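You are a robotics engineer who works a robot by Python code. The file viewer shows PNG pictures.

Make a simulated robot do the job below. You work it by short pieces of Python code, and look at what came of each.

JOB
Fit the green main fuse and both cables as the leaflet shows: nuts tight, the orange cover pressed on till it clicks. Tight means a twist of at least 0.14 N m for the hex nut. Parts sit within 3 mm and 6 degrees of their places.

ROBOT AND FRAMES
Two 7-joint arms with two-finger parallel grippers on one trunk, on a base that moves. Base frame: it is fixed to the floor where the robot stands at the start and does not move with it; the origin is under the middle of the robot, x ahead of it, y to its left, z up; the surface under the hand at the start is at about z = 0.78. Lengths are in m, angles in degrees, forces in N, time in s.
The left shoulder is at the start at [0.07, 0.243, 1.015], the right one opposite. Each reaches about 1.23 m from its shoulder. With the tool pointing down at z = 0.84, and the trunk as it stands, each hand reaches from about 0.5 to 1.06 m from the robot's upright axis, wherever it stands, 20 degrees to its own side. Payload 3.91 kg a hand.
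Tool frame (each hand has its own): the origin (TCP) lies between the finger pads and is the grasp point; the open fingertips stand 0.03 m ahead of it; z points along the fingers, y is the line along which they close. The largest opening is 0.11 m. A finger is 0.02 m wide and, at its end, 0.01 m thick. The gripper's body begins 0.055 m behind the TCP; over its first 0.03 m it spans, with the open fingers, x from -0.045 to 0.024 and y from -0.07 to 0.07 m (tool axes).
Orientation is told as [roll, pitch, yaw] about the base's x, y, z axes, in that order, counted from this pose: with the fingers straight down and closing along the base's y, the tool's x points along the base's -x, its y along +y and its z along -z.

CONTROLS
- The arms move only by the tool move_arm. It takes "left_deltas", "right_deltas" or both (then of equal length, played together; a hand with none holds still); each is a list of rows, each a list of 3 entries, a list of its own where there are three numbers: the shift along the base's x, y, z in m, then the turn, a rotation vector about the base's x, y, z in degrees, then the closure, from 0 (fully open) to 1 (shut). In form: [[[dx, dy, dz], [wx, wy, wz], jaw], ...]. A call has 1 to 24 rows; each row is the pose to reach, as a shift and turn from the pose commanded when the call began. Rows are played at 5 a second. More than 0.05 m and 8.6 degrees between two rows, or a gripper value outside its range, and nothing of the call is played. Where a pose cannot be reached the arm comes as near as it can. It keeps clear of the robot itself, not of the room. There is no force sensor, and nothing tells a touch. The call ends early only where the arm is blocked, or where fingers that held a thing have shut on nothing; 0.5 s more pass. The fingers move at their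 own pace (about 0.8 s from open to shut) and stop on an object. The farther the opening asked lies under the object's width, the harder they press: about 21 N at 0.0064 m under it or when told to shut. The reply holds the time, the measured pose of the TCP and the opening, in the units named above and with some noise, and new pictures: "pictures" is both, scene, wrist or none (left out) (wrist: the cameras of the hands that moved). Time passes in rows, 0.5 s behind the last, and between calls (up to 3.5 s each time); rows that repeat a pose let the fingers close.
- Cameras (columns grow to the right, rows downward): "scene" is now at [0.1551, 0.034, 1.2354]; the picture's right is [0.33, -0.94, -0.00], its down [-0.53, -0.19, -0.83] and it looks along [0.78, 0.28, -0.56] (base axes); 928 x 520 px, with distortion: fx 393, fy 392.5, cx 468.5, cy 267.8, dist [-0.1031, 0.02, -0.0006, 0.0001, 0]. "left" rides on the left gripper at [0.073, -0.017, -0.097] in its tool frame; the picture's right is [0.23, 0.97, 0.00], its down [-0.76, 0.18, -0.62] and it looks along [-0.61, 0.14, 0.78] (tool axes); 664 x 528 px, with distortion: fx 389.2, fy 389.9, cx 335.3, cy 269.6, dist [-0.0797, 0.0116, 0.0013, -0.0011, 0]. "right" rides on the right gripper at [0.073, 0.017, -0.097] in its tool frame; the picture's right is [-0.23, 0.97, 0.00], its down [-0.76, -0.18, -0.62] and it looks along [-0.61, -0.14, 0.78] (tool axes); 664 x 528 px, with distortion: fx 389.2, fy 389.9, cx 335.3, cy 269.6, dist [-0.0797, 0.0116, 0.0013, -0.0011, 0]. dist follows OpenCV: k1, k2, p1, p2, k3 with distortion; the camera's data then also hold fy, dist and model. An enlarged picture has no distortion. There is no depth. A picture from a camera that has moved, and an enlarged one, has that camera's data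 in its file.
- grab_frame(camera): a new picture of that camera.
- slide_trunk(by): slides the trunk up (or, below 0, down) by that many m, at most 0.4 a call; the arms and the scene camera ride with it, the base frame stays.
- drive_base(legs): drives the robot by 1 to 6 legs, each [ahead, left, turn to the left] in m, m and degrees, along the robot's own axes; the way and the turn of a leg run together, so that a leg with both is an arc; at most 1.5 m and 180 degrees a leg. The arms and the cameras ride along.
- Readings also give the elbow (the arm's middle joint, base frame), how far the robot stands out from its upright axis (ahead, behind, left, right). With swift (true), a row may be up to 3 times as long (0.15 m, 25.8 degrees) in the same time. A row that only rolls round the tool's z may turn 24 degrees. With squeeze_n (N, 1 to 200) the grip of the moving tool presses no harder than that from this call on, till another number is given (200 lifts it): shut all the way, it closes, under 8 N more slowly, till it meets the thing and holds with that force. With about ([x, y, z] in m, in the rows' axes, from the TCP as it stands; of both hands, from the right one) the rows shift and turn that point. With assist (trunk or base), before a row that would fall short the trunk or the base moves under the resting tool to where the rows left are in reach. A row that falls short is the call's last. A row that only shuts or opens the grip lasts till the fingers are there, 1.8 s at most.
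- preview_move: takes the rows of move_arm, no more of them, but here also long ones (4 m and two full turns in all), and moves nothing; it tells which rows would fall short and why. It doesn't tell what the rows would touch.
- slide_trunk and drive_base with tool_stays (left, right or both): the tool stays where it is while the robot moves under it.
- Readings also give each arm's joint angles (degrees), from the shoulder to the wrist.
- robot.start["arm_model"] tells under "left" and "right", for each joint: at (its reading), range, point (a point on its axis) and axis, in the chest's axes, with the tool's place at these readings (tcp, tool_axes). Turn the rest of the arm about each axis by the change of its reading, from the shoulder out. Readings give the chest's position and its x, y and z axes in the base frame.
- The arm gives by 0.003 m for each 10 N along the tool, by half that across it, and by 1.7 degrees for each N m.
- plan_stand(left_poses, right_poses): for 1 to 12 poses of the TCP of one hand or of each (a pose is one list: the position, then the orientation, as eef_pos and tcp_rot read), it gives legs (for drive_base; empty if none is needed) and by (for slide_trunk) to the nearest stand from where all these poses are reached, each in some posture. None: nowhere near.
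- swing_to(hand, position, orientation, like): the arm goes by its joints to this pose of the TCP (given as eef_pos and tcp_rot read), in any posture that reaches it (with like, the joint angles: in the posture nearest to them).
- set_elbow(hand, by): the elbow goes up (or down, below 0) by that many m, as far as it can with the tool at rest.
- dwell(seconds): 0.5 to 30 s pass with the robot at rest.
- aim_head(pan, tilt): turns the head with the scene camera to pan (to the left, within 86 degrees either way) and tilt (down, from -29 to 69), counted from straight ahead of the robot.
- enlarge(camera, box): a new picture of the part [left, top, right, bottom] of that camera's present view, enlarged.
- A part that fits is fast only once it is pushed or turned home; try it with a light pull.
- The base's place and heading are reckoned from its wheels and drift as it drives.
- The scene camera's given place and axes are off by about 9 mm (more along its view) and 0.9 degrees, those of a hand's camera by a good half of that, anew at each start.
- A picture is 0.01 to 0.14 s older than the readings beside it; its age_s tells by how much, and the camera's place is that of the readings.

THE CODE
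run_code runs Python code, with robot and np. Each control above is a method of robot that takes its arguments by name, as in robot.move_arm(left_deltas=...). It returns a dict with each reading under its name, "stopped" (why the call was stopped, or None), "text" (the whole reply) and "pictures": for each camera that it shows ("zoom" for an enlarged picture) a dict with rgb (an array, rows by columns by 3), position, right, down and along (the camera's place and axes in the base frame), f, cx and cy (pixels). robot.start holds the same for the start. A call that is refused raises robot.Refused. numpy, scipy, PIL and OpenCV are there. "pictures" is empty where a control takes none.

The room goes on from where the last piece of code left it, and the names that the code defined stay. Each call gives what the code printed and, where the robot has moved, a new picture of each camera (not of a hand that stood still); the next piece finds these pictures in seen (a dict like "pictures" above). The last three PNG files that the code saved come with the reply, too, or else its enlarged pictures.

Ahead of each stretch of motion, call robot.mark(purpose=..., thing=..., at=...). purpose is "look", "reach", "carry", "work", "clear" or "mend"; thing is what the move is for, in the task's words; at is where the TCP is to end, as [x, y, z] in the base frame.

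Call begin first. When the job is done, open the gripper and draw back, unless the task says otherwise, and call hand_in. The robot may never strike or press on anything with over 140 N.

Request:
begin()

```text
The code runs in /workdir/runs/start0.
clock: 0.0
left_eef_pos: [0.6722, 0.4199, 1.1209]
left_tcp_rot: [0.0, 0.0, 0.0]
left_finger_gap: 0.1102
left_joint angles: [104.8, 64.3, -74.4, 105.9, 104.9, -115.3, 45.8]
left_elbow: [0.3244, 0.711, 1.0915]
right_eef_pos: [0.8254, -0.3284, 1.0398]
right_tcp_rot: [-0.2, 0.1, -0.1]
right_finger_gap: 0.1098
right_joint angles: [88.5, 47.0, -63.2, 91.4, -90.8, 115.4, -136.1]
right_elbow: [0.4612, -0.6148, 1.0224]
trunk travel left (down, up): [-0.46, 0.48]
robot x, y, heading: [-0.0025, 0.0016, -0.1]
stands out: [0.891, 0.27, 0.805, 0.712]
chest position: [0.0092, 0.0019, 1.0136]
chest axes: [[1.0, 0.0, -0.0093], [0.0, 1.0, -0.0008], [0.0093, 0.0008, 1.0]]
head pan, tilt: [19.4, 33.8]
at 0 s; pictures: scene, right, left
```

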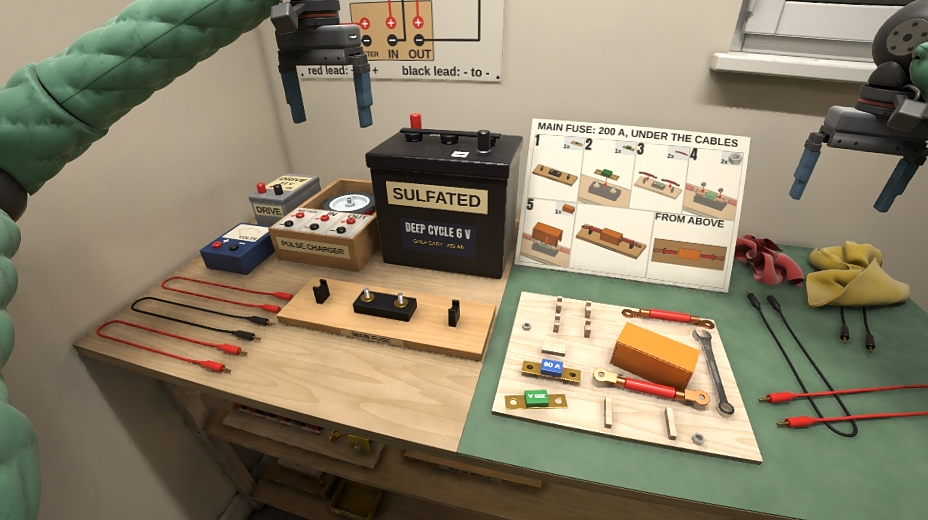

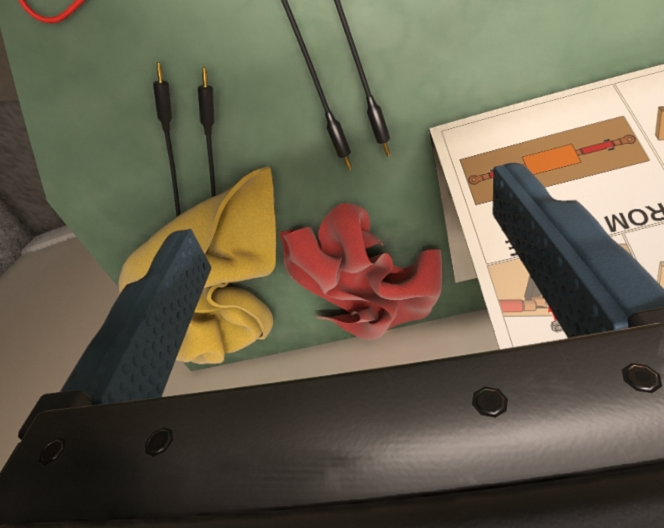

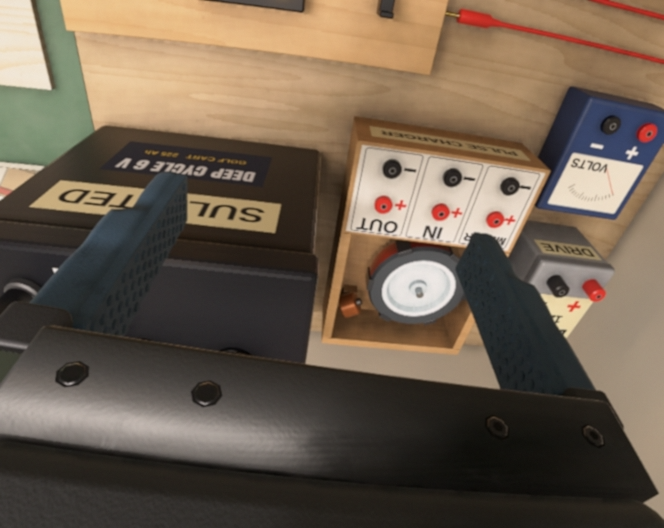

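```python
from PIL import Image
import cv2, os
def save(rgb,name):
    Image.fromarray(np.asarray(rgb).astype(np.uint8)).save(name)
print(robot.start.keys())
print(robot.start['arm_model'])
z1=robot.enlarge(camera='scene',box=[515,110,755,295]); save(z1['pictures']['zoom']['rgb'],'a.png')
z2=robot.enlarge(camera='scene',box=[485,280,775,470]); save(z2['pictures']['zoom']['rgb'],'b.png')
z3=robot.enlarge(camera='scene',box=[270,260,510,370]); save(z3['pictures']['zoom']['rgb'],'c.png')
print({k:v for k,v in z3['pictures']['zoom'].items() if k!='rgb'}, z3['pictures']['zoom']['rgb'].shape)
print(z3['text'])
```

```text
dict_keys(['stopped', 'text', 'clock', 'left_eef_pos', 'left_tcp_rot', 'left_finger_gap', 'left_joint angles', 'left_elbow', 'right_eef_pos', 'right_tcp_rot', 'right_finger_gap', 'right_joint angles', 'right_elbow', 'trunk travel left (down, up)', 'robot x, y, heading', 'stands out', 'chest position', 'chest axes', 'head pan, tilt', 'pictures', 'arm_model'])
{'left': {'at': [104.82, 64.33, -74.41, 105.88, 104.94, -115.35, 45.79], 'range': [[-66.0, 170.0], [-23.0, 147.0], [-147.0, 147.0], [2.0, 144.0], [-164.0, 164.0], [-115.0, 115.0], [-172.0, 172.0]], 'point': [[0.0606, 0.155, 0.0014], [0.0606, 0.2417, 0.0015], [0.1284, 0.3879, 0.0202], [0.3149, 0.7136, 0.082], [0.4371, 0.6379, 0.1611], [0.6484, 0.4179, 0.3099], [0.6494, 0.418, 0.2549]], 'axis': [[0.0, -1.0, -0.0008], [-0.2647, -0.0008, 0.9643], [-0.4177, -0.9012, -0.1154], [0.4885, -0.1157, -0.8649], [-0.6226, 0.6483, -0.4383], [-0.7166, -0.6973, -0.0134], [-0.0176, -0.0012, 0.9998]], 'slides': [False, False, False, False, False, False, False], 'tcp': [0.6517, 0.4181, 0.1199], 'tool_axes': [[-0.9998, -0.0001, -0.0176], [-0.0001, 1.0, 0.0012], [0.0176, 0.0012, -0.9998]]}, 'right': {'at': [88.55, 47.02, -63.24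, 91.37, -90.82, 115.39, -136.15], 'range': [[-66.0, 170.0], [-23.0, 147.0], [-147.0, 147.0], [2.0, 144.0], [-164.0, 164.0], [-115.0, 115.0], [-172.0, 172.0]], 'point': [[0.0606, -0.1567, 0.0012], [0.0606, -0.2433, 0.0011], [0.1712, -0.362, -0.0008], [0.4538, -0.6164, 0.0112], [0.5825, -0.543, 0.0815], [0.8011, -0.3306, 0.231], [0.802, -0.3306, 0.176]], 'axis': [[0.0, -1.0, -0.0008], [-0.0161, 0.0008, -0.9999], [0.6817, -0.7315, -0.0116], [-0.315, -0.3077, 0.8978], [0.6438, 0.6258, 0.4403], [-0.6927, 0.7211, -0.0119], [0.0176, 0.0004, -0.9998]], 'slides': [False, False, False, False, False, False, False], 'tcp': [0.8044, -0.3305, 0.041], 'tool_axes': [[-0.9998, 0.0, -0.0176], [0.0, 1.0, 0.0004], [0.0176, 0.0004, -0.9998]]}}
{'position': array([0.1551, 0.034 , 1.2354]), 'right': array([ 0.3325, -0.9431, -0.0023]), 'down': array([-0.5325, -0.1857, -0.8258]), 'along': array([ 0.7784,  0.2758, -0.564 ]), 'f': 1474.6, 'cx': 770.8, 'cy': 75.2, 'age_s': 0.035} (518, 928, 3)
3.75 times; it has an f, cx and cy of its own
at 0 s; pictures: a.png, b.png, c.png
```

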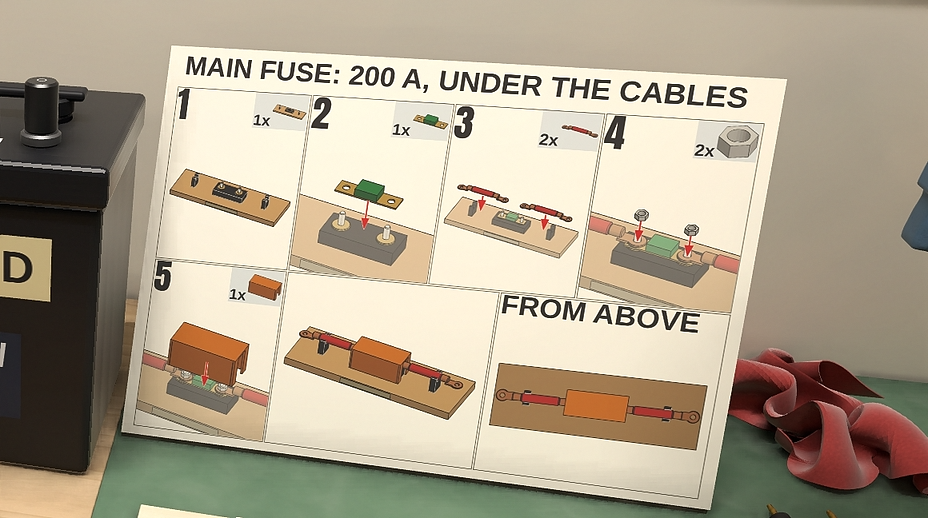

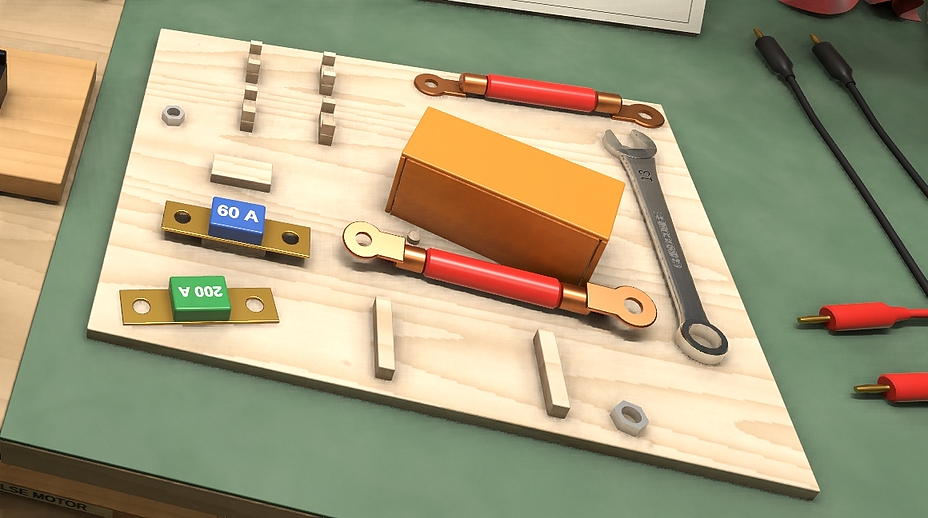

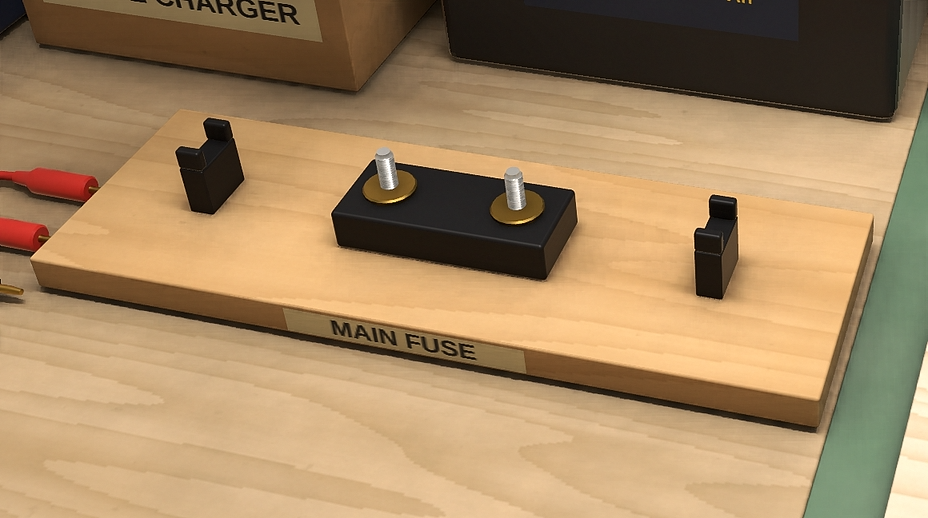

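```python
Z={}
def zoom(cam,box,name):
    z=robot.enlarge(camera=cam,box=box)['pictures']['zoom']; save(z['rgb'],name+'.png'); Z[name]=z; return z
zoom('scene',[572,132,692,216],'a');zoom('scene',[630,135,750,222],'b');zoom('scene',[515,190,655,280],'c')
```

```text
at 0 s; pictures: a.png, b.png, c.png
```

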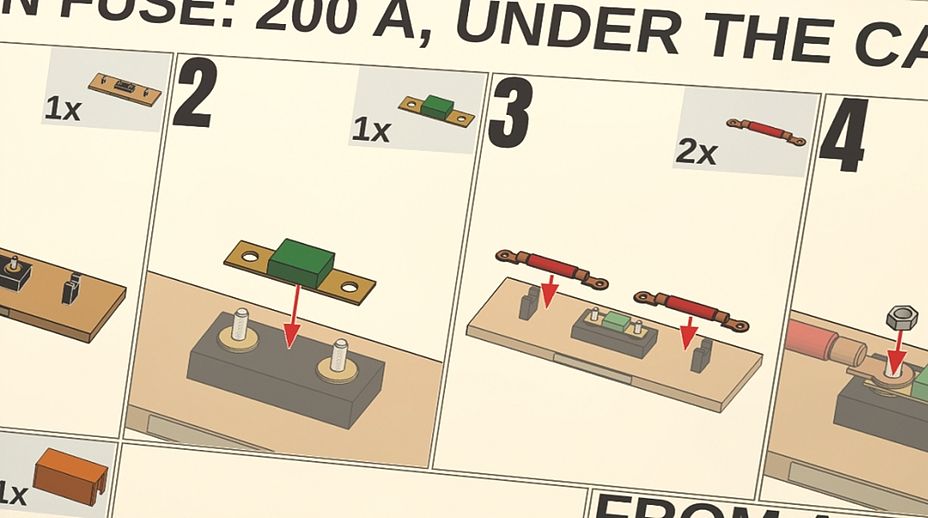

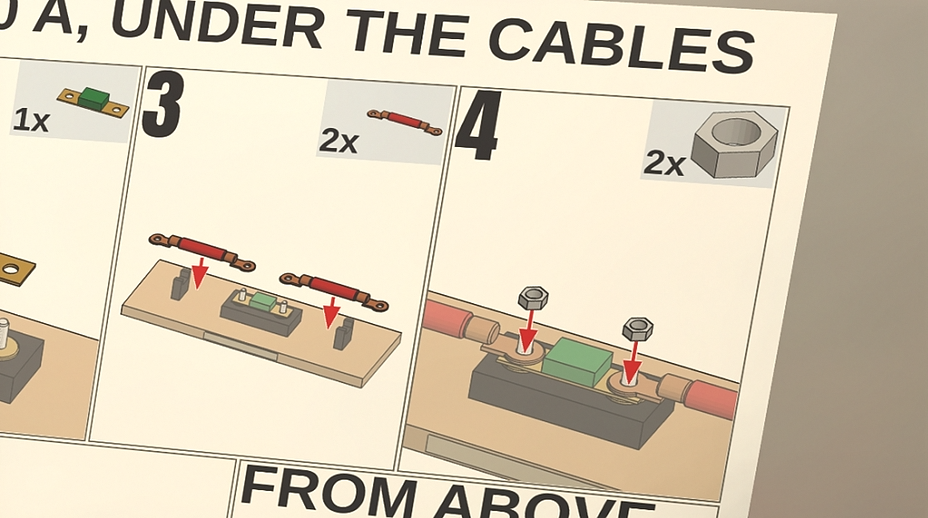

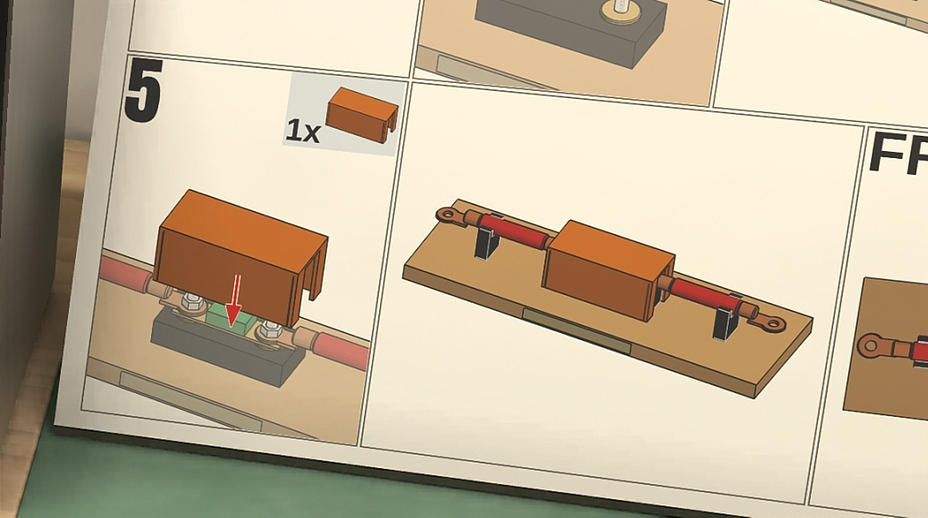

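```python
zoom('scene',[490,340,640,425],'p1');zoom('scene',[585,355,735,455],'p2');zoom('scene',[605,295,750,385],'p3')
```

```text
at 0 s; pictures: p1.png, p2.png, p3.png
```

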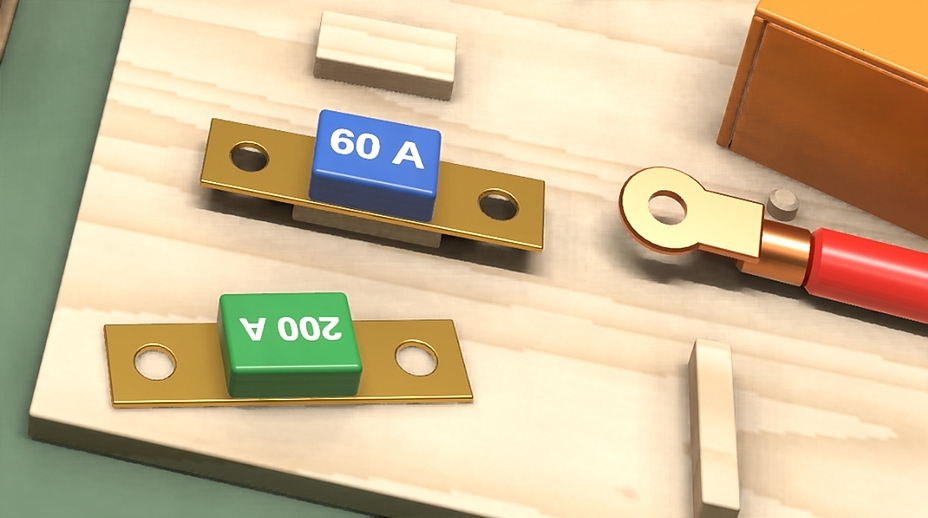

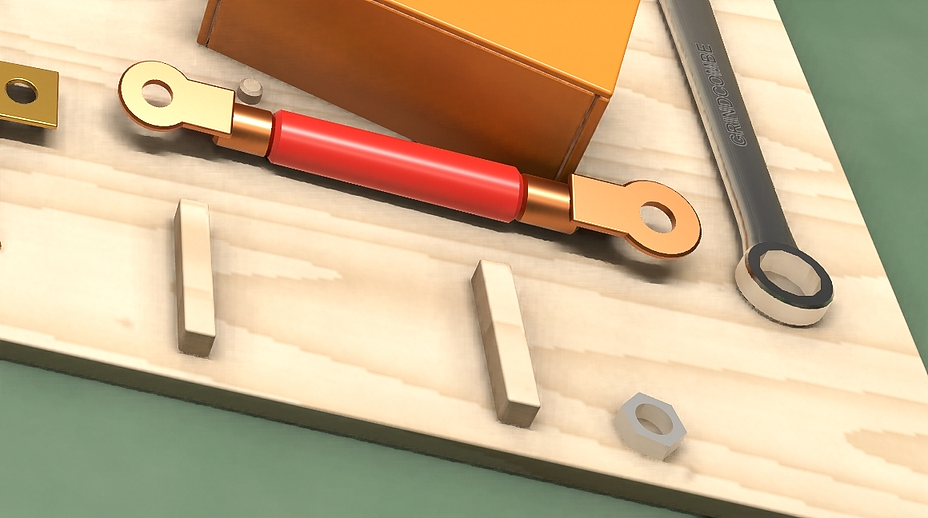

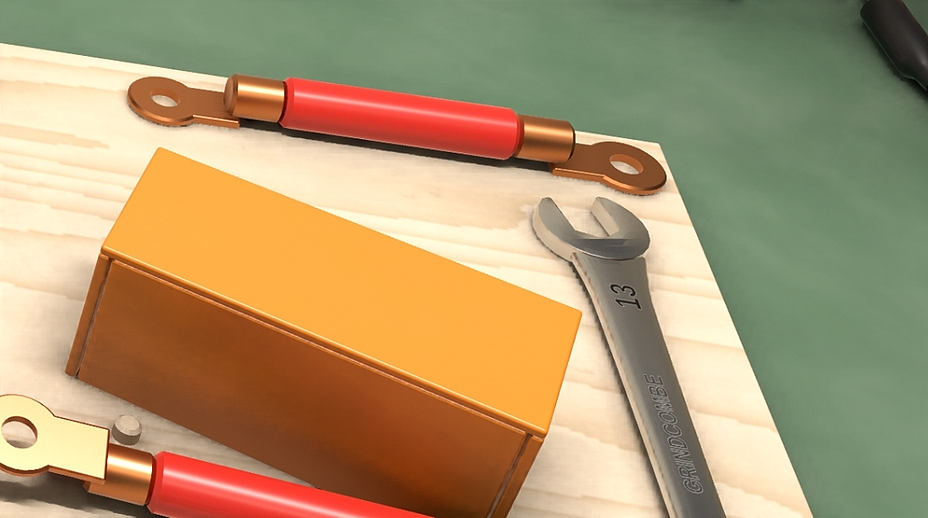

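```python
def ray(p,u,v,dist=None):
    if dist is not None:
        K=np.array([[p['f'],0,p['cx']],[0,p.get('fy',p['f']),p['cy']],[0,0,1.]])
        x,y=cv2.undistortPoints(np.array([[[u,v]]],float),K,np.array(dist,float))[0,0]
    else:
        x=(u-p['cx'])/p['f'];y=(v-p['cy'])/p['f']
    d=x*np.array(p['right'])+y*np.array(p['down'])+np.array(p['along'])
    return np.array(p['position']),d/np.linalg.norm(d)
def onz(p,u,v,z,dist=None):
    o,d=ray(p,u,v,dist); return o+d*(z-o[2])/d[2]
np.set_printoptions(precision=4,suppress=True,linewidth=150)
Z['H']=z3['pictures']['zoom'];Z['B']=z2['pictures']['zoom']
print({k:v for k,v in robot.start['pictures']['right'].items() if k!='rgb'})
for n,k,uv,z in [('fuse h1','p1',(154,361),.792),('fuse h2','p1',(416,358),.792),('fuse c','p1',(104,325),.792),('fuse c','p1',(113,404),.792),('fuse c','p1',(473,398),.792),('fuse c','p1',(454,320),.792),
 ('cabN e1','p2',(156,93),.805),('cabN e2','p2',(657,216),.805),('cabF e1','p3',(165,98),.793),('cabF e2','p3',(625,163),.793),
 ('nutN','p2',(653,417),.797),('nutF','B',(173,112),.797),('peg','p2',(250,86),.795),
 ('cover','p3',(160,148),.835),('cover','p3',(582,311),.835),('cover','p3',(545,435),.835),('cover','p3',(102,251),.835),('coverbot','p3',(66,373),.79),
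 ('stud1 base','H',(389,186),.816),('stud2 base','H',(516,206),.816),
 ('board','H',(818,428),.78),('board','H',(40,288),.78),('boardtop','H',(824,402),.795),('boardtop','H',(31,259),.795),('boardtop','H',(874,214),.795),('boardtop','H',(179,110),.795),
 ('blk','H',(545,279),.795),('blk','H',(338,245),.795),('restR','H',(710,297),.795),('restL','H',(202,212),.795),
 ('tray','B',(88,338),.781),('tray','B',(812,499),.781),('tray','B',(161,29),.79),('tray','B',(662,104),.79)]:
    print(n,onz(Z[k],*uv,z))
zoom('scene',[588,360,648,400],'a');zoom('scene',[660,378,720,418],'b');zoom('scene',[345,280,425,325],'c')
```

```text
{'position': array([ 0.7492, -0.312 ,  1.1387]), 'right': array([ 0.2274,  0.9739, -0.0017]), 'down': array([ 0.7626, -0.1769,  0.6222]), 'along': array([ 0.6056, -0.1427, -0.7829]), 'f': 389.2, 'cx': 335.3, 'cy': 269.6, 'fy': 389.9, 'dist': array([-0.0797,  0.0116,  0.0013, -0.0011,  0.    ]), 'model': 'radial', 'age_s': 0.048}
fuse h1 [0.4852 0.0875 0.792 ]
fuse h2 [0.5062 0.0301 0.792 ]
fuse c [0.491 0.101 0.792]
fuse c [0.4708 0.0935 0.792 ]
fuse c [0.4996 0.0162 0.792 ]
fuse c [0.5198 0.0232 0.792 ]
cabN e1 [ 0.5591 -0.0202  0.805 ]
cabN e2 [ 0.5604 -0.1556  0.805 ]
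cabF e1 [ 0.7259 -0.0574  0.793 ]
cabF e2 [ 0.7406 -0.1912  0.793 ]
nutN [ 0.4997 -0.149   0.797 ]
nutF [0.6347 0.1035 0.797 ]
peg [ 0.581  -0.0487  0.795 ]
cover [ 0.6488 -0.0476  0.835 ]
cover [ 0.6196 -0.1505  0.835 ]
cover [ 0.5721 -0.1363  0.835 ]
cover [ 0.6013 -0.0335  0.835 ]
coverbot [ 0.5991 -0.0333  0.79  ]
stud1 base [0.5925 0.3733 0.816 ]
stud2 base [0.5988 0.3121 0.816 ]
board [0.5507 0.1543 0.78  ]
board [0.5135 0.5123 0.78  ]
boardtop [0.5515 0.1523 0.795 ]
boardtop [0.5157 0.5141 0.795 ]
boardtop [0.6707 0.1659 0.795 ]
boardtop [0.6332 0.5253 0.795 ]
blk [0.58   0.2904 0.795 ]
blk [0.5695 0.3893 0.795 ]
restR [0.5932 0.2175 0.795 ]
restL [0.5687 0.4624 0.795 ]
tray [0.4642 0.1106 0.781 ]
tray [ 0.4934 -0.2279  0.781 ]
tray [0.7282 0.1326 0.79  ]
tray [ 0.7589 -0.2048  0.79  ]
at 0 s; pictures: a.png, b.png, c.png
```

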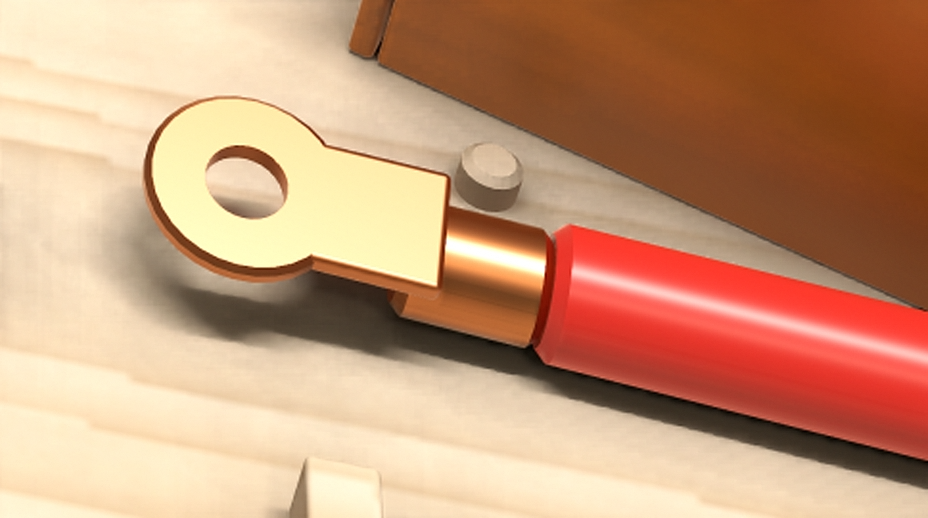

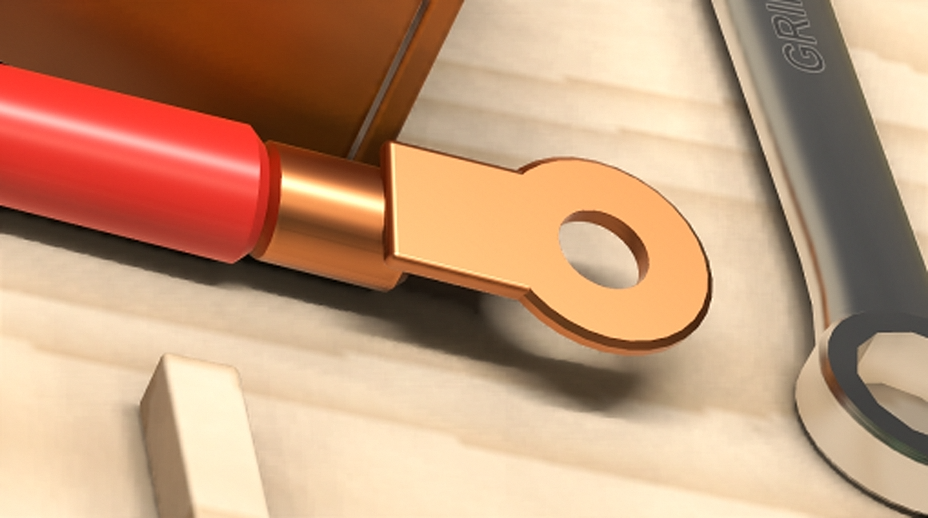

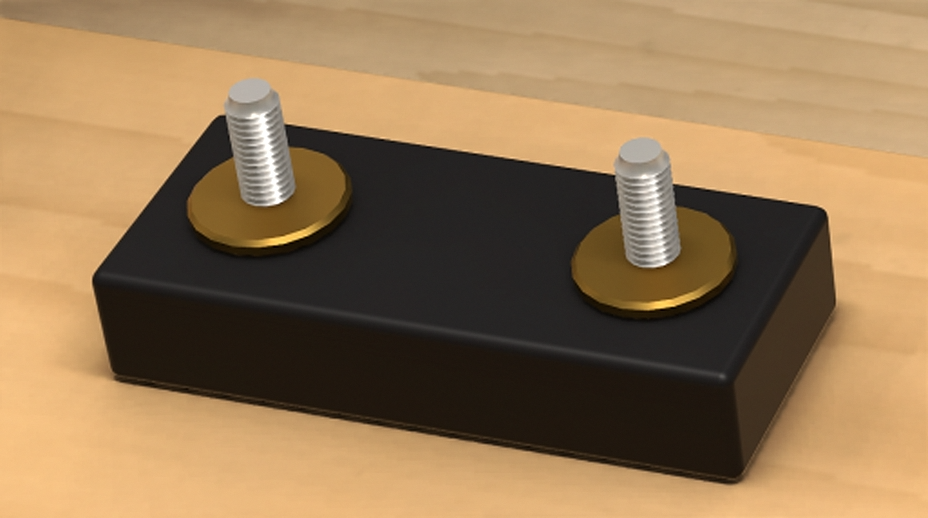

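```python
S0=robot.start['pictures']['scene']
for n,uv,z in [('bat bl',(450,58),.78),('bat br',(893,122),.78),('chg',(357,91),.78),('chg',(38,45),.78)]:
    print(n,onz(Z['H'],*uv,z))
for z in (.95,.97,.99,1.0):
    print(z,onz(S0,366,155,z,S0['dist']),onz(S0,512,165,z,S0['dist']))
for i in range(4):
    r=robot.grab_frame(camera='left'); p=r['pictures']['left']
    print(list(r.keys()) if i==0 else '',p['position'],p['right'],p['along'], r.get('left_eef_pos'))
def ps(**k):
    try: print(robot.plan_stand(**k)['text'])
    except Exception as e: print('ERR',e)
ps(left_poses=[[.495,.059,.823,0,0,-70],[.596,.343,.85,0,0,-84]])
ps(left_poses=[[.495,.059,.823,0,0,110],[.596,.343,.85,0,0,96]])
ps(left_poses=[[.495,.059,.823,0,0,20],[.596,.343,.85,0,0,6]])
ps(left_poses=[[.4997,-.149,.823,0,0,0]])
ps(right_poses=[[.4997,-.149,.823,0,0,0]])
ps(right_poses=[[.733,-.124,.823,0,0,96],[.606,.244,.85,0,0,96]])
ps(right_poses=[[.733,-.124,.823,0,0,-84],[.606,.244,.85,0,0,-84]])
ps(right_poses=[[.6,.312,.85,0,0,96],[.6,.312,.85,0,0,-84]])
ps(left_poses=[[.733,-.124,.823,0,0,-84],[.606,.244,.85,0,0,-84]])
zoom('scene',[770,0,928,220],'a');zoom('scene',[230,0,420,140],'b')
```

```text
bat bl [0.7407 0.4312 0.78  ]
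bat br [0.7637 0.1819 0.78  ]
chg [0.6958 0.4625 0.78  ]
chg [0.6757 0.6582 0.78  ]
0.95 [0.9036 0.5471 0.95  ] [0.9431 0.215  0.95  ]
0.97 [0.8511 0.5112 0.97  ] [0.8879 0.2023 0.97  ]
0.99 [0.7987 0.4752 0.99  ] [0.8327 0.1896 0.99  ]
1.0 [0.7724 0.4572 1.    ] [0.805  0.1833 1.    ]
['stopped', 'text', 'taken', 'pictures'] [0.6011 0.4028 1.2176] [-0.2268  0.9739 -0.0009] [ 0.6063  0.1404 -0.7827] None
 [0.6011 0.4028 1.2176] [-0.2268  0.9739 -0.0009] [ 0.6063  0.1404 -0.7827] None
 [0.6011 0.4028 1.2176] [-0.2268  0.9739 -0.0009] [ 0.6063  0.1404 -0.7827] None
 [0.6011 0.4028 1.2176] [-0.2268  0.9739 -0.0009] [ 0.6063  0.1404 -0.7827] None
legs: []
by: 0.0
legs: []
by: 0.0
legs: []
by: 0.0
legs: []
by: 0.0
legs: []
by: 0.0
legs: []
by: 0.0
legs: []
by: 0.0
legs: []
by: 0.0
legs: []
by: 0.0
at 0 s; pictures: scene, a.png, b.png
```

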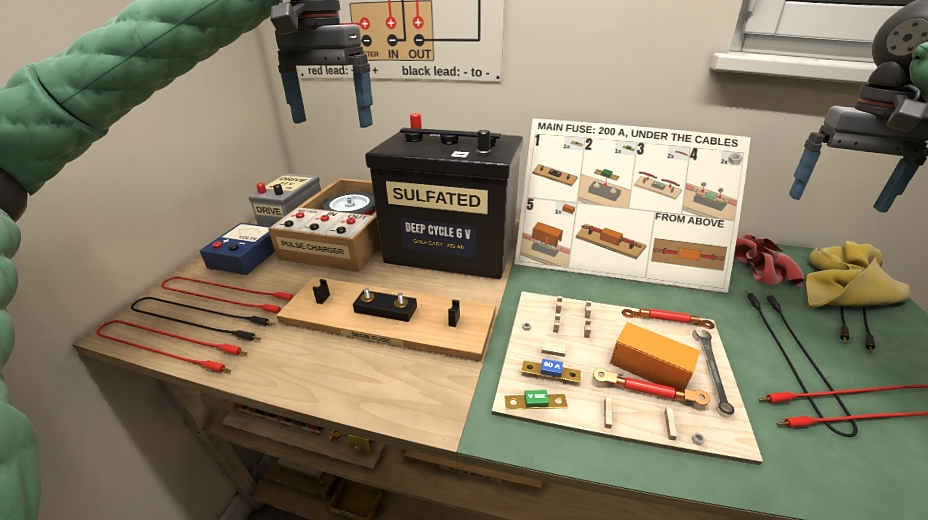

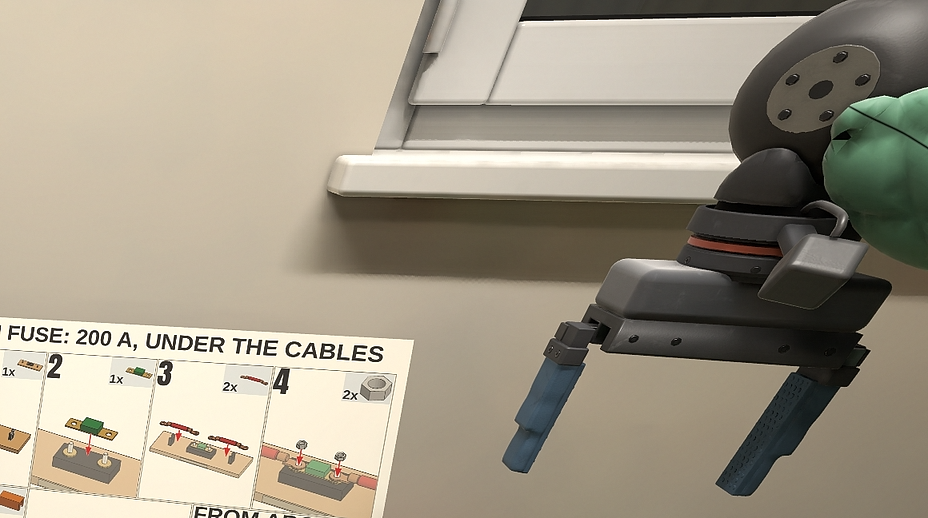

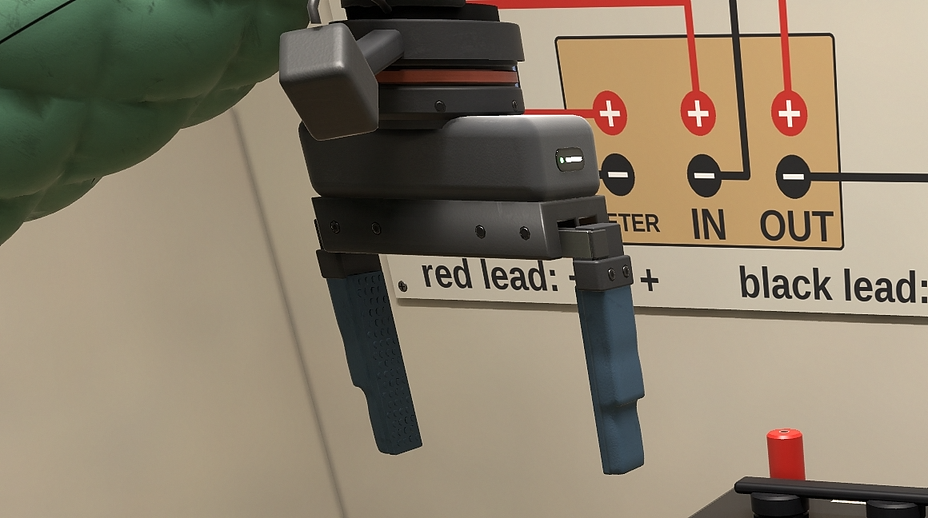

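```python
from scipy.spatial.transform import Rotation as Rot, Slerp
from scipy.optimize import least_squares
R0=np.diag([-1.,1,-1])
def Rrpy(r,p,y): return Rot.from_euler('xyz',[r,p,y],degrees=True).as_matrix()@R0
def rpyR(R): return Rot.from_matrix(R@R0.T).as_euler('xyz',degrees=True)
last=dict(robot.start)
cmd={h:[np.array(last[h+'_eef_pos'],float),Rrpy(0,0,0),0.0] for h in('left','right')}
def prev(h,poses):
    rows=[]
    for p,rp in poses:
        R=Rrpy(*rp) if len(np.shape(rp))==1 else rp
        rows.append([list(map(float,np.array(p)-cmd[h][0])),list(map(float,Rot.from_matrix(R@cmd[h][1].T).as_rotvec(degrees=True))),cmd[h][2]])
    try:
        r=robot.preview_move(**{h+'_deltas':rows}); print(r['text']); return r
    except Exception as e: print('ERR',e)
r=prev('left',[([.55,.25,1.0],[0,0,-35]),([.495,.059,.9],[0,0,-70]),([.495,.059,.823],[0,0,-70]),([.495,.059,.9],[0,0,-70]),([.596,.343,.9],[0,0,-84]),([.596,.343,.85],[0,0,-84])])
print(r.keys())
r=prev('left',[([.55,.25,1.0],[0,0,55]),([.495,.059,.9],[0,0,110]),([.495,.059,.823],[0,0,110]),([.495,.059,.9],[0,0,110]),([.596,.343,.9],[0,0,96]),([.596,.343,.85],[0,0,96])])
r=prev('right',[([.733,-.124,.95],[0,0,96]),([.733,-.124,.823],[0,0,96]),([.733,-.124,.92],[0,0,96]),([.606,.244,.92],[0,0,96]),([.606,.244,.85],[0,0,96])])
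r=prev('right',[([.733,-.124,.95],[0,0,-84]),([.733,-.124,.823],[0,0,-84]),([.733,-.124,.92],[0,0,-84]),([.606,.244,.92],[0,0,-84]),([.606,.244,.85],[0,0,-84])])
zoom('left',[100,150,230,255],'Lf1');zoom('left',[430,215,560,320],'Lf2');zoom('left',[150,0,500,120],'L0')
```

```text
every row is in reach
dict_keys(['stopped', 'text', 'every row is in reach', 'pictures'])
left hand would fall short: row 3, 4 (row 3: joint 3, 7 at its end (1 is at the shoulder); short by 0.076 m and 0.0 degrees; another posture of the arm reaches the last pose; with assist the robot looks for a place from which the rows are in reach)
right hand would fall short: row 1, 2, 3, 4, 5 (row 1: joint 6, 7 at its end (1 is at the shoulder); short by 0.119 m and 48.0 degrees; another posture of the arm reaches the last pose; with assist the robot looks for a place from which the rows are in reach)
every row is in reach
at 0 s; pictures: scene, Lf1.png, Lf2.png, L0.png
```

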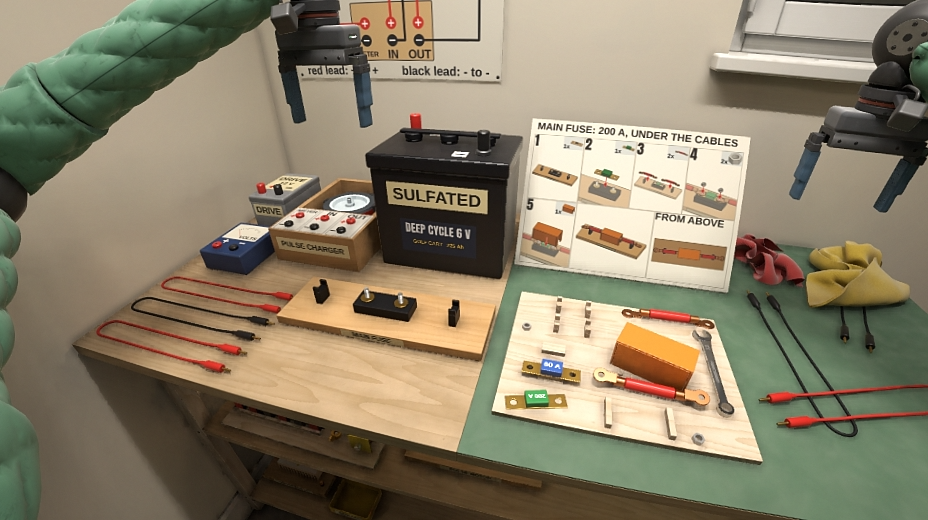

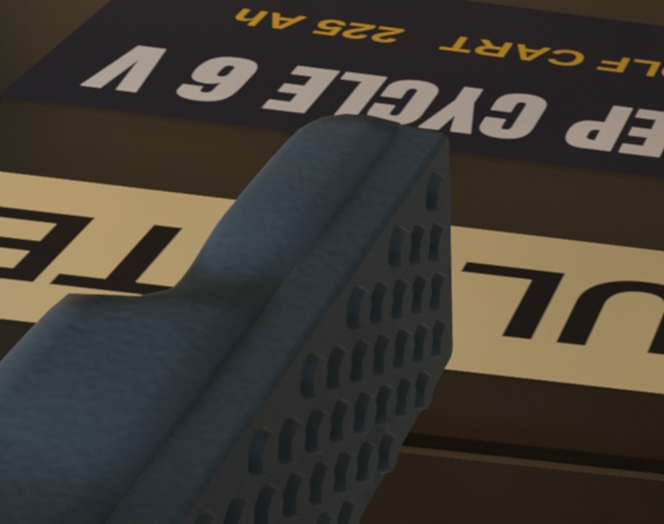

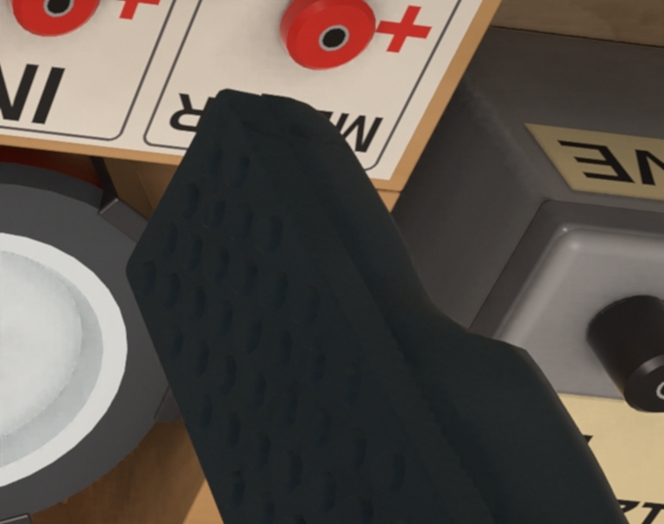

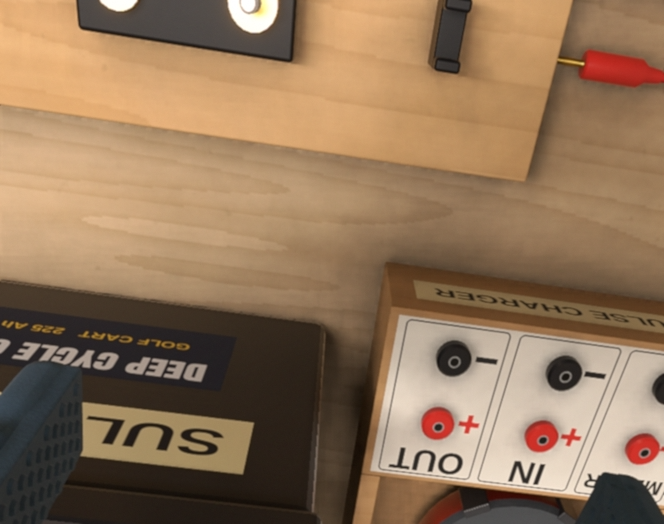

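```python
import time, pickle
from scipy.interpolate import CubicSpline, PchipInterpolator
from scipy.spatial.transform import RotationSpline
def J(gap): return float(np.clip(1-gap/0.11,0,1))
def asR(rp): return Rrpy(*rp) if len(np.shape(rp))==1 else np.array(rp)
def dense(h,wps):
    P=[cmd[h][0]];Rs=[cmd[h][1]];G=[cmd[h][2]]
    for w in wps:
        P.append(np.array(w[0],float)); Rs.append(Rs[-1] if w[1] is None else asR(w[1])); G.append(G[-1] if len(w)<3 or w[2] is None else w[2])
    P=np.array(P);RR=Rot.from_matrix(Rs)
    seg=[max(np.linalg.norm(P[i+1]-P[i])/.05,(RR[i+1]*RR[i].inv()).magnitude()/np.radians(8.6),.05)**.7 for i in range(len(P)-1)]
    t=np.r_[0,np.cumsum(seg)];s=np.linspace(0,t[-1],600)
    return PchipInterpolator(t,P)(s),Slerp(t,RR)(np.clip(s,0,t[-1])),np.interp(s,t,G)
def prof(n,a=.25):
    tt=np.linspace(0,1,401);v=np.minimum(1,np.minimum(tt,1-tt)/a+.12);c=np.r_[0,np.cumsum((v[1:]+v[:-1])/2)];c/=c[-1]
    return np.interp(np.arange(1,n+1)/n,tt,c)
def plan(h,wps,step=.04,ang=8.,n=None):
    p,R,g=dense(h,wps)
    c=np.r_[0,np.cumsum(np.maximum(np.maximum(np.linalg.norm(np.diff(p,axis=0),axis=1)/step,(R[1:]*R[:-1].inv()).magnitude()/np.radians(ang)),1e-7))]
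    if n is None:
        n=1
        while np.max(np.diff(np.r_[0,prof(n)]))*c[-1]>1: n+=1
    idx=np.interp(prof(n)*c[-1],c,np.arange(len(c)));idx[-1]=len(c)-1
    ii=np.arange(len(c));Ri=Slerp(ii,R)(idx)
    return [(np.array([np.interp(k,ii,p[:,a]) for a in range(3)]),Ri[j].as_matrix(),float(np.interp(k,ii,g))) for j,k in enumerate(idx)]
def torows(h,L): return [[list(map(float,p-cmd[h][0])),list(map(float,Rot.from_matrix(R@cmd[h][1].T).as_rotvec(degrees=True))),float(g)] for p,R,g in L]
def report(hs):
    for h in hs:
        e=np.array(last[h+'_eef_pos'])-cmd[h][0];er=Rot.from_matrix(Rrpy(*last[h+'_tcp_rot'])@cmd[h][1].T).as_rotvec(degrees=True)
        print(h,'t',last['clock'],'pos',np.array(last[h+'_eef_pos']),'rot',last[h+'_tcp_rot'],'gap',last[h+'_finger_gap'],'err mm',np.round(e*1e3,1),'deg',np.round(er,1),'q',last[h+'_joint angles'],'chest z',last['chest position'][2])
def play(Ls,quiet=False,**kw):
    global last
    n=len(next(iter(Ls.values())));k=int(np.ceil(n/24));m=int(np.ceil(n/k))
    for i in range(0,n,m):
        r=robot.move_arm(**{h+'_deltas':torows(h,L[i:i+m]) for h,L in Ls.items()},**kw)
        last.update(r)
        for h,L in Ls.items(): e=L[i:i+m][-1];cmd[h]=[e[0].copy(),e[1].copy(),e[2]]
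        if r['stopped']: print('STOPPED',r['stopped'],r['text']);break
    if not quiet: report(Ls.keys())
    return r
def go(h,wps,step=.04,ang=8.,hold=0,**kw):
    L=plan(h,wps,step,ang);L+= [L[-1]]*hold
    if not kw.get('quiet'): print('rows',len(L))
    return play({h:L},**kw)
def pv(Ls):
    n=len(next(iter(Ls.values())));ix=np.unique(np.linspace(0,n-1,min(n,24)).round().astype(int))
    print(n,'rows:',robot.preview_move(**{h+'_deltas':torows(h,[L[i] for i in ix]) for h,L in Ls.items()})['text'])
V={}
def mosaic(cam,name,s=3):
    W,H=(928,520) if cam=='scene' else (664,528)
    F=390.*s;CX=W*s*.55;CY=H*s*.55;out=np.zeros((int(2*CY),int(2*CX),3),np.uint8);cams=[]
    for i in range(s):
        for j in range(s):
            box=[max(0,int(W*i/s)-4),max(0,int(H*j/s)-4),min(W,int(W*(i+1)/s)+4),min(H,int(H*(j+1)/s)+4)]
            z=robot.enlarge(camera=cam,box=box)['pictures']['zoom'];k=F/z['f']
            M=np.array([[k,0,CX-k*z['cx']],[0,k,CY-k*z['cy']]])
            im=cv2.warpAffine(z['rgb'],M,out.shape[1::-1],flags=cv2.INTER_CUBIC,borderMode=cv2.BORDER_REPLICATE);m=cv2.warpAffine(np.ones(z['rgb'].shape[:2],np.uint8),M,out.shape[1::-1],flags=cv2.INTER_NEAREST)>0
            out[m]=im[m]
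    v={k:np.array(z[k]) for k in('position','right','down','along')};v.update(rgb=out,f=F,cx=CX,cy=CY,cam=cam)
    if cam!='scene': v.update(tp=np.array(last[cam+'_eef_pos']),tR=Rrpy(*last[cam+'_tcp_rot']),cp=cmd[cam][0].copy(),cR=cmd[cam][1].copy(),gap=last[cam+'_finger_gap'])
    V[name]=v;return v
def zoom(cam,box,name,sv=True):
    z=robot.enlarge(camera=cam,box=[int(b) for b in box])['pictures']['zoom'];z['cam']=cam
    if cam!='scene': z.update(tp=np.array(last[cam+'_eef_pos']),tR=Rrpy(*last[cam+'_tcp_rot']),cp=cmd[cam][0].copy(),cR=cmd[cam][1].copy(),gap=last[cam+'_finger_gap'])
    if sv: save(z['rgb'],name+'.png')
    Z[name]=z; return z
t=time.time()
mosaic('left','L0');mosaic('right','R0');mosaic('scene','S0')
print(time.time()-t)
for n in('L0','R0'):
    v=V[n];print(v['tR'].T@(v['position']-v['tp']));print(v['tR'].T@np.c_[v['right'],v['down'],v['along']])
save(V['L0']['rgb'][::2,::2],'a.png')
zoom('right',[130,210,260,315],'Rf1');zoom('right',[450,140,580,245],'Rf2')
L=plan('left',[([.585,.29,.99],[0,0,-30],J(.07))]);pv({'left':L})
```

```text
35.47333216667175
[ 0.0711 -0.0171 -0.0967]
[[ 0.2268 -0.7622 -0.6063]
 [ 0.9739  0.1781  0.1404]
 [ 0.0009 -0.6224  0.7827]]
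[ 0.0764  0.0159 -0.0988]
[[-0.2257 -0.7618 -0.6072]
 [ 0.9743 -0.1777 -0.1389]
 [-0.0021 -0.6229  0.7823]]
7 rows: every row is in reach
at 0 s; pictures: scene, a.png, Rf1.png, Rf2.png
```

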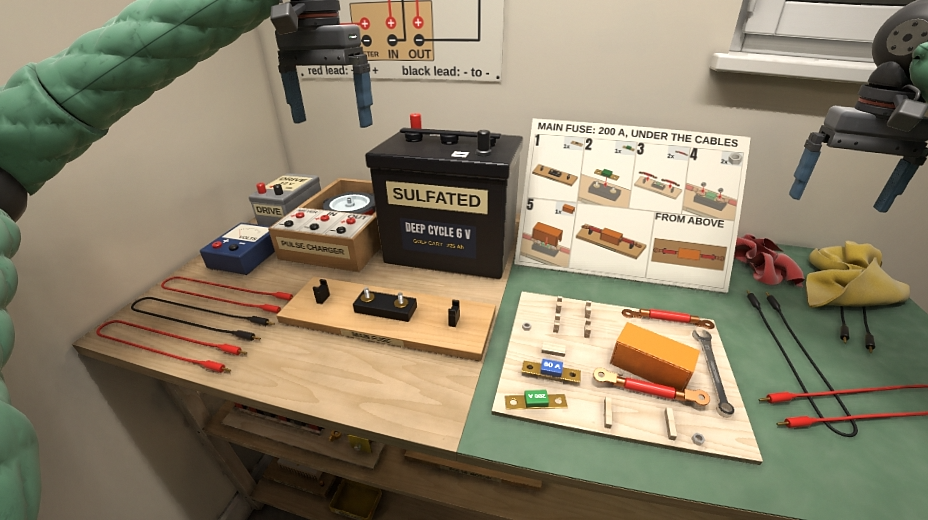

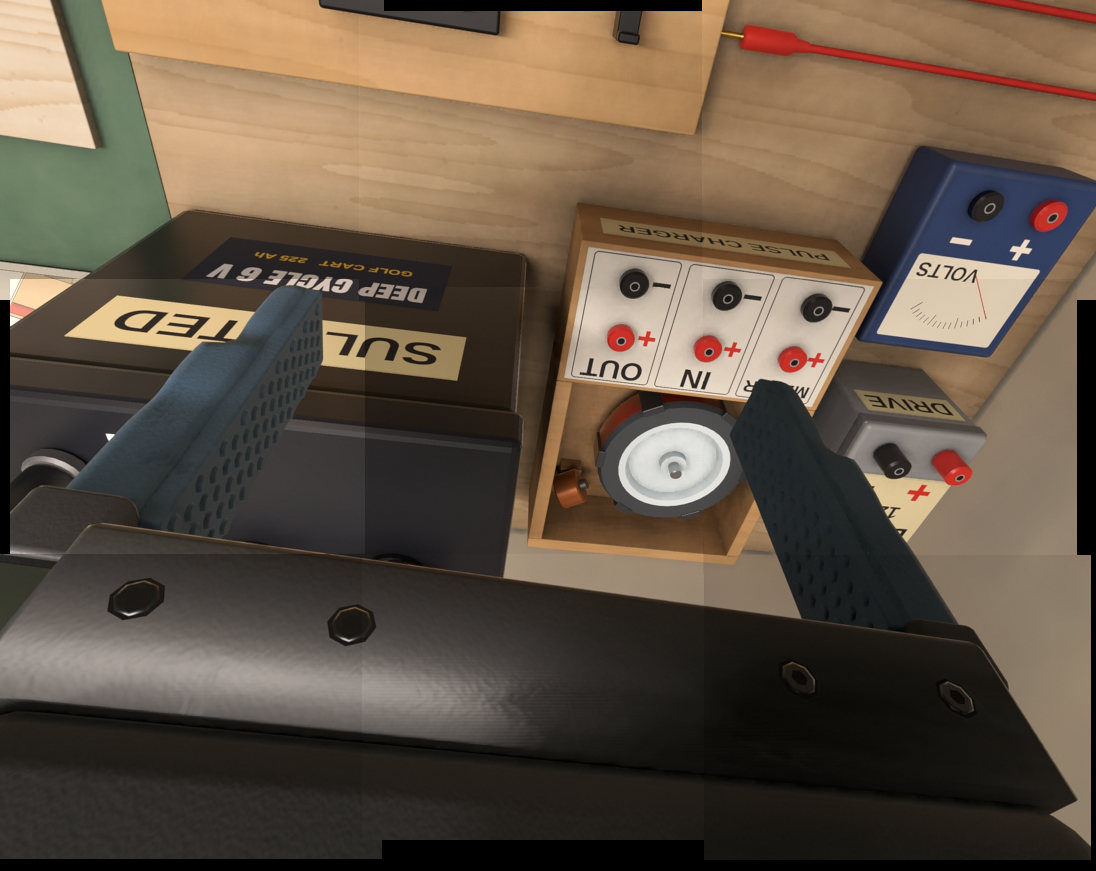

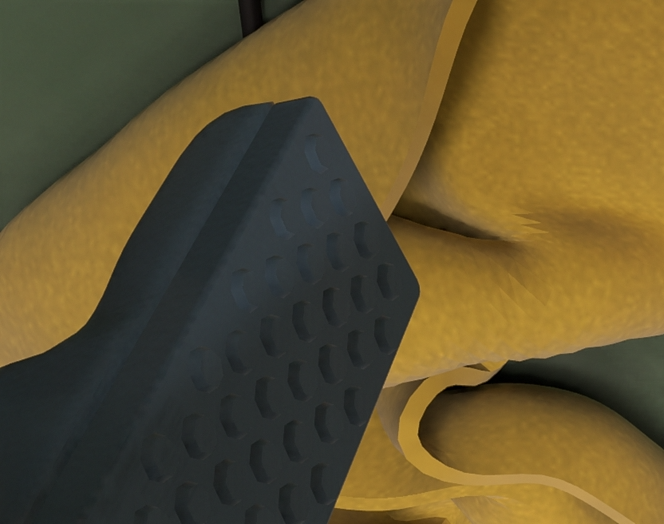

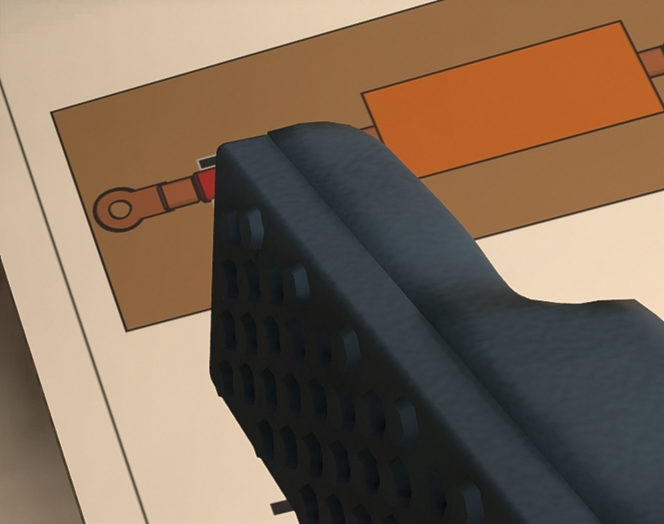

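```python
def ortho(M):
    u,_,vt=np.linalg.svd(M);return u@vt
NOM={'left':(np.array([.073,-.017,-.097]),ortho(np.array([[.2268,-.7622,-.6063],[.9739,.1781,.1404],[0,-.6224,.7827]]))),
     'right':(np.array([.073,.017,-.097]),ortho(np.array([[-.2268,-.7622,-.6063],[.9739,-.1781,-.1404],[0,-.6224,.7827]])))}
def tray(z,u,v,ext=None):
    t,R=(ext or NOM)[z['cam']];d=R@np.array([(u-z['cx'])/z['f'],(v-z['cy'])/z['f'],1]);return t,d/np.linalg.norm(d)
for n,uv,y in [('Lf1',(448,134),-.055),('Lf1',(452,360),-.055),('Lf2',(220,90),.055),('Lf2',(126,270),.055),('Rf1',(316,95),-.055),('Rf1',(420,292),-.055),('Rf2',(218,146),.055),('Rf2',(210,376),.055)]:
    o,d=tray(Z[n],*uv);print(n,o+d*(y-o[1])/d[1])
robot.mark(purpose='reach',thing='green main fuse',at=[.495,.059,.823])
r=go('left',[([.585,.29,.99],[0,0,-30],J(.07))],pictures='wrist')
v=mosaic('left','L1');print(v['tR'].T@(v['position']-v['tp']));print(v['cR'].T@(v['position']-v['cp']))
save(v['rgb'][::2,::2],'a.png');print(r['text'])
```

```text
Traceback (most recent call last):
  File "code8", line 8, in <module>
    o,d=tray(Z[n],*uv);print(n,o+d*(y-o[1])/d[1])
        ~~~~^^^^^^^^^^
  File "code8", line 6, in tray
    t,R=(ext or NOM)[z['cam']];d=R@np.array([(u-z['cx'])/z['f'],(v-z['cy'])/z['f'],1]);return t,d/np.linalg.norm(d)
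                     ~^^^^^^^
KeyError: 'cam'
at 0 s; pictures: none, as the robot has not moved
```

```python
for n in Z:
    if 'cam' not in Z[n]: Z[n]['cam']='left' if n.startswith('L') else 'scene'
for n,uv,y in [('Lf1',(448,134),-.055),('Lf1',(452,360),-.055),('Lf2',(220,90),.055),('Lf2',(126,270),.055),('Rf1',(316,95),-.055),('Rf1',(420,292),-.055),('Rf2',(218,146),.055),('Rf2',(210,376),.055)]:
    o,d=tray(Z[n],*uv);print(n,o+d*(y-o[1])/d[1])
robot.mark(purpose='reach',thing='green main fuse',at=[.495,.059,.823])
r=go('left',[([.585,.29,.99],[0,0,-30],J(.07))],pictures='wrist')
v=mosaic('left','L1');print(v['tR'].T@(v['position']-v['tp']));print(v['cR'].T@(v['position']-v['cp']))
save(v['rgb'][::2,::2],'a.png');print(r['text'])
```

```text
Lf1 [ 0.0043 -0.055   0.0301]
Lf1 [-0.0156 -0.055   0.0306]
Lf2 [0.0047 0.055  0.0309]
Lf2 [-0.0138  0.055   0.0303]
Rf1 [ 0.008  -0.055   0.0285]
Rf1 [-0.0115 -0.055   0.0279]
Rf2 [0.0126 0.055  0.0188]
Rf2 [-0.0056  0.055   0.0192]
rows 7
left t 2.5 pos [0.5844 0.2885 0.9926] rot [-0.1, 0.2, -30.1] gap 0.07 err mm [-0.6 -1.5  2.6] deg [ 0.   0.2 -0.1] q [102.9, 64.0, -83.0, 126.6, 105.6, -101.3, 34.4] chest z 1.0135
[ 0.0719 -0.0174 -0.0961]
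[ 0.0713 -0.0187 -0.099 ]
clock: 2.5
left_eef_pos: [0.5844, 0.2885, 0.9926]
left_tcp_rot: [-0.1, 0.2, -30.1]
left_finger_gap: 0.07
left_joint angles: [102.9, 64.0, -83.0, 126.6, 105.6, -101.3, 34.4]
left_elbow: [0.3332, 0.7118, 1.0809]
right_eef_pos: [0.8237, -0.3301, 1.0393]
right_tcp_rot: [-0.2, 0.1, -0.1]
right_finger_gap: 0.1098
right_joint angles: [88.5, 47.0, -63.3, 91.3, -90.8, 115.4, -136.2]
right_elbow: [0.4649, -0.614, 1.0203]
left joints allow a turn about the tool's z of: [200.0, -140.0]
trunk travel left (down, up): [-0.46, 0.48]
robot x, y, heading: [-0.0025, 0.0016, -0.1]
stands out: [0.891, 0.27, 0.796, 0.712]
chest position: [0.0089, 0.0015, 1.0135]
chest axes: [[1.0, -0.0001, -0.009], [0.0, 1.0, -0.0004], [0.009, 0.0004, 1.0]]
head pan, tilt: [19.4, 33.8]
at 3 s; pictures: scene, left, a.png
```

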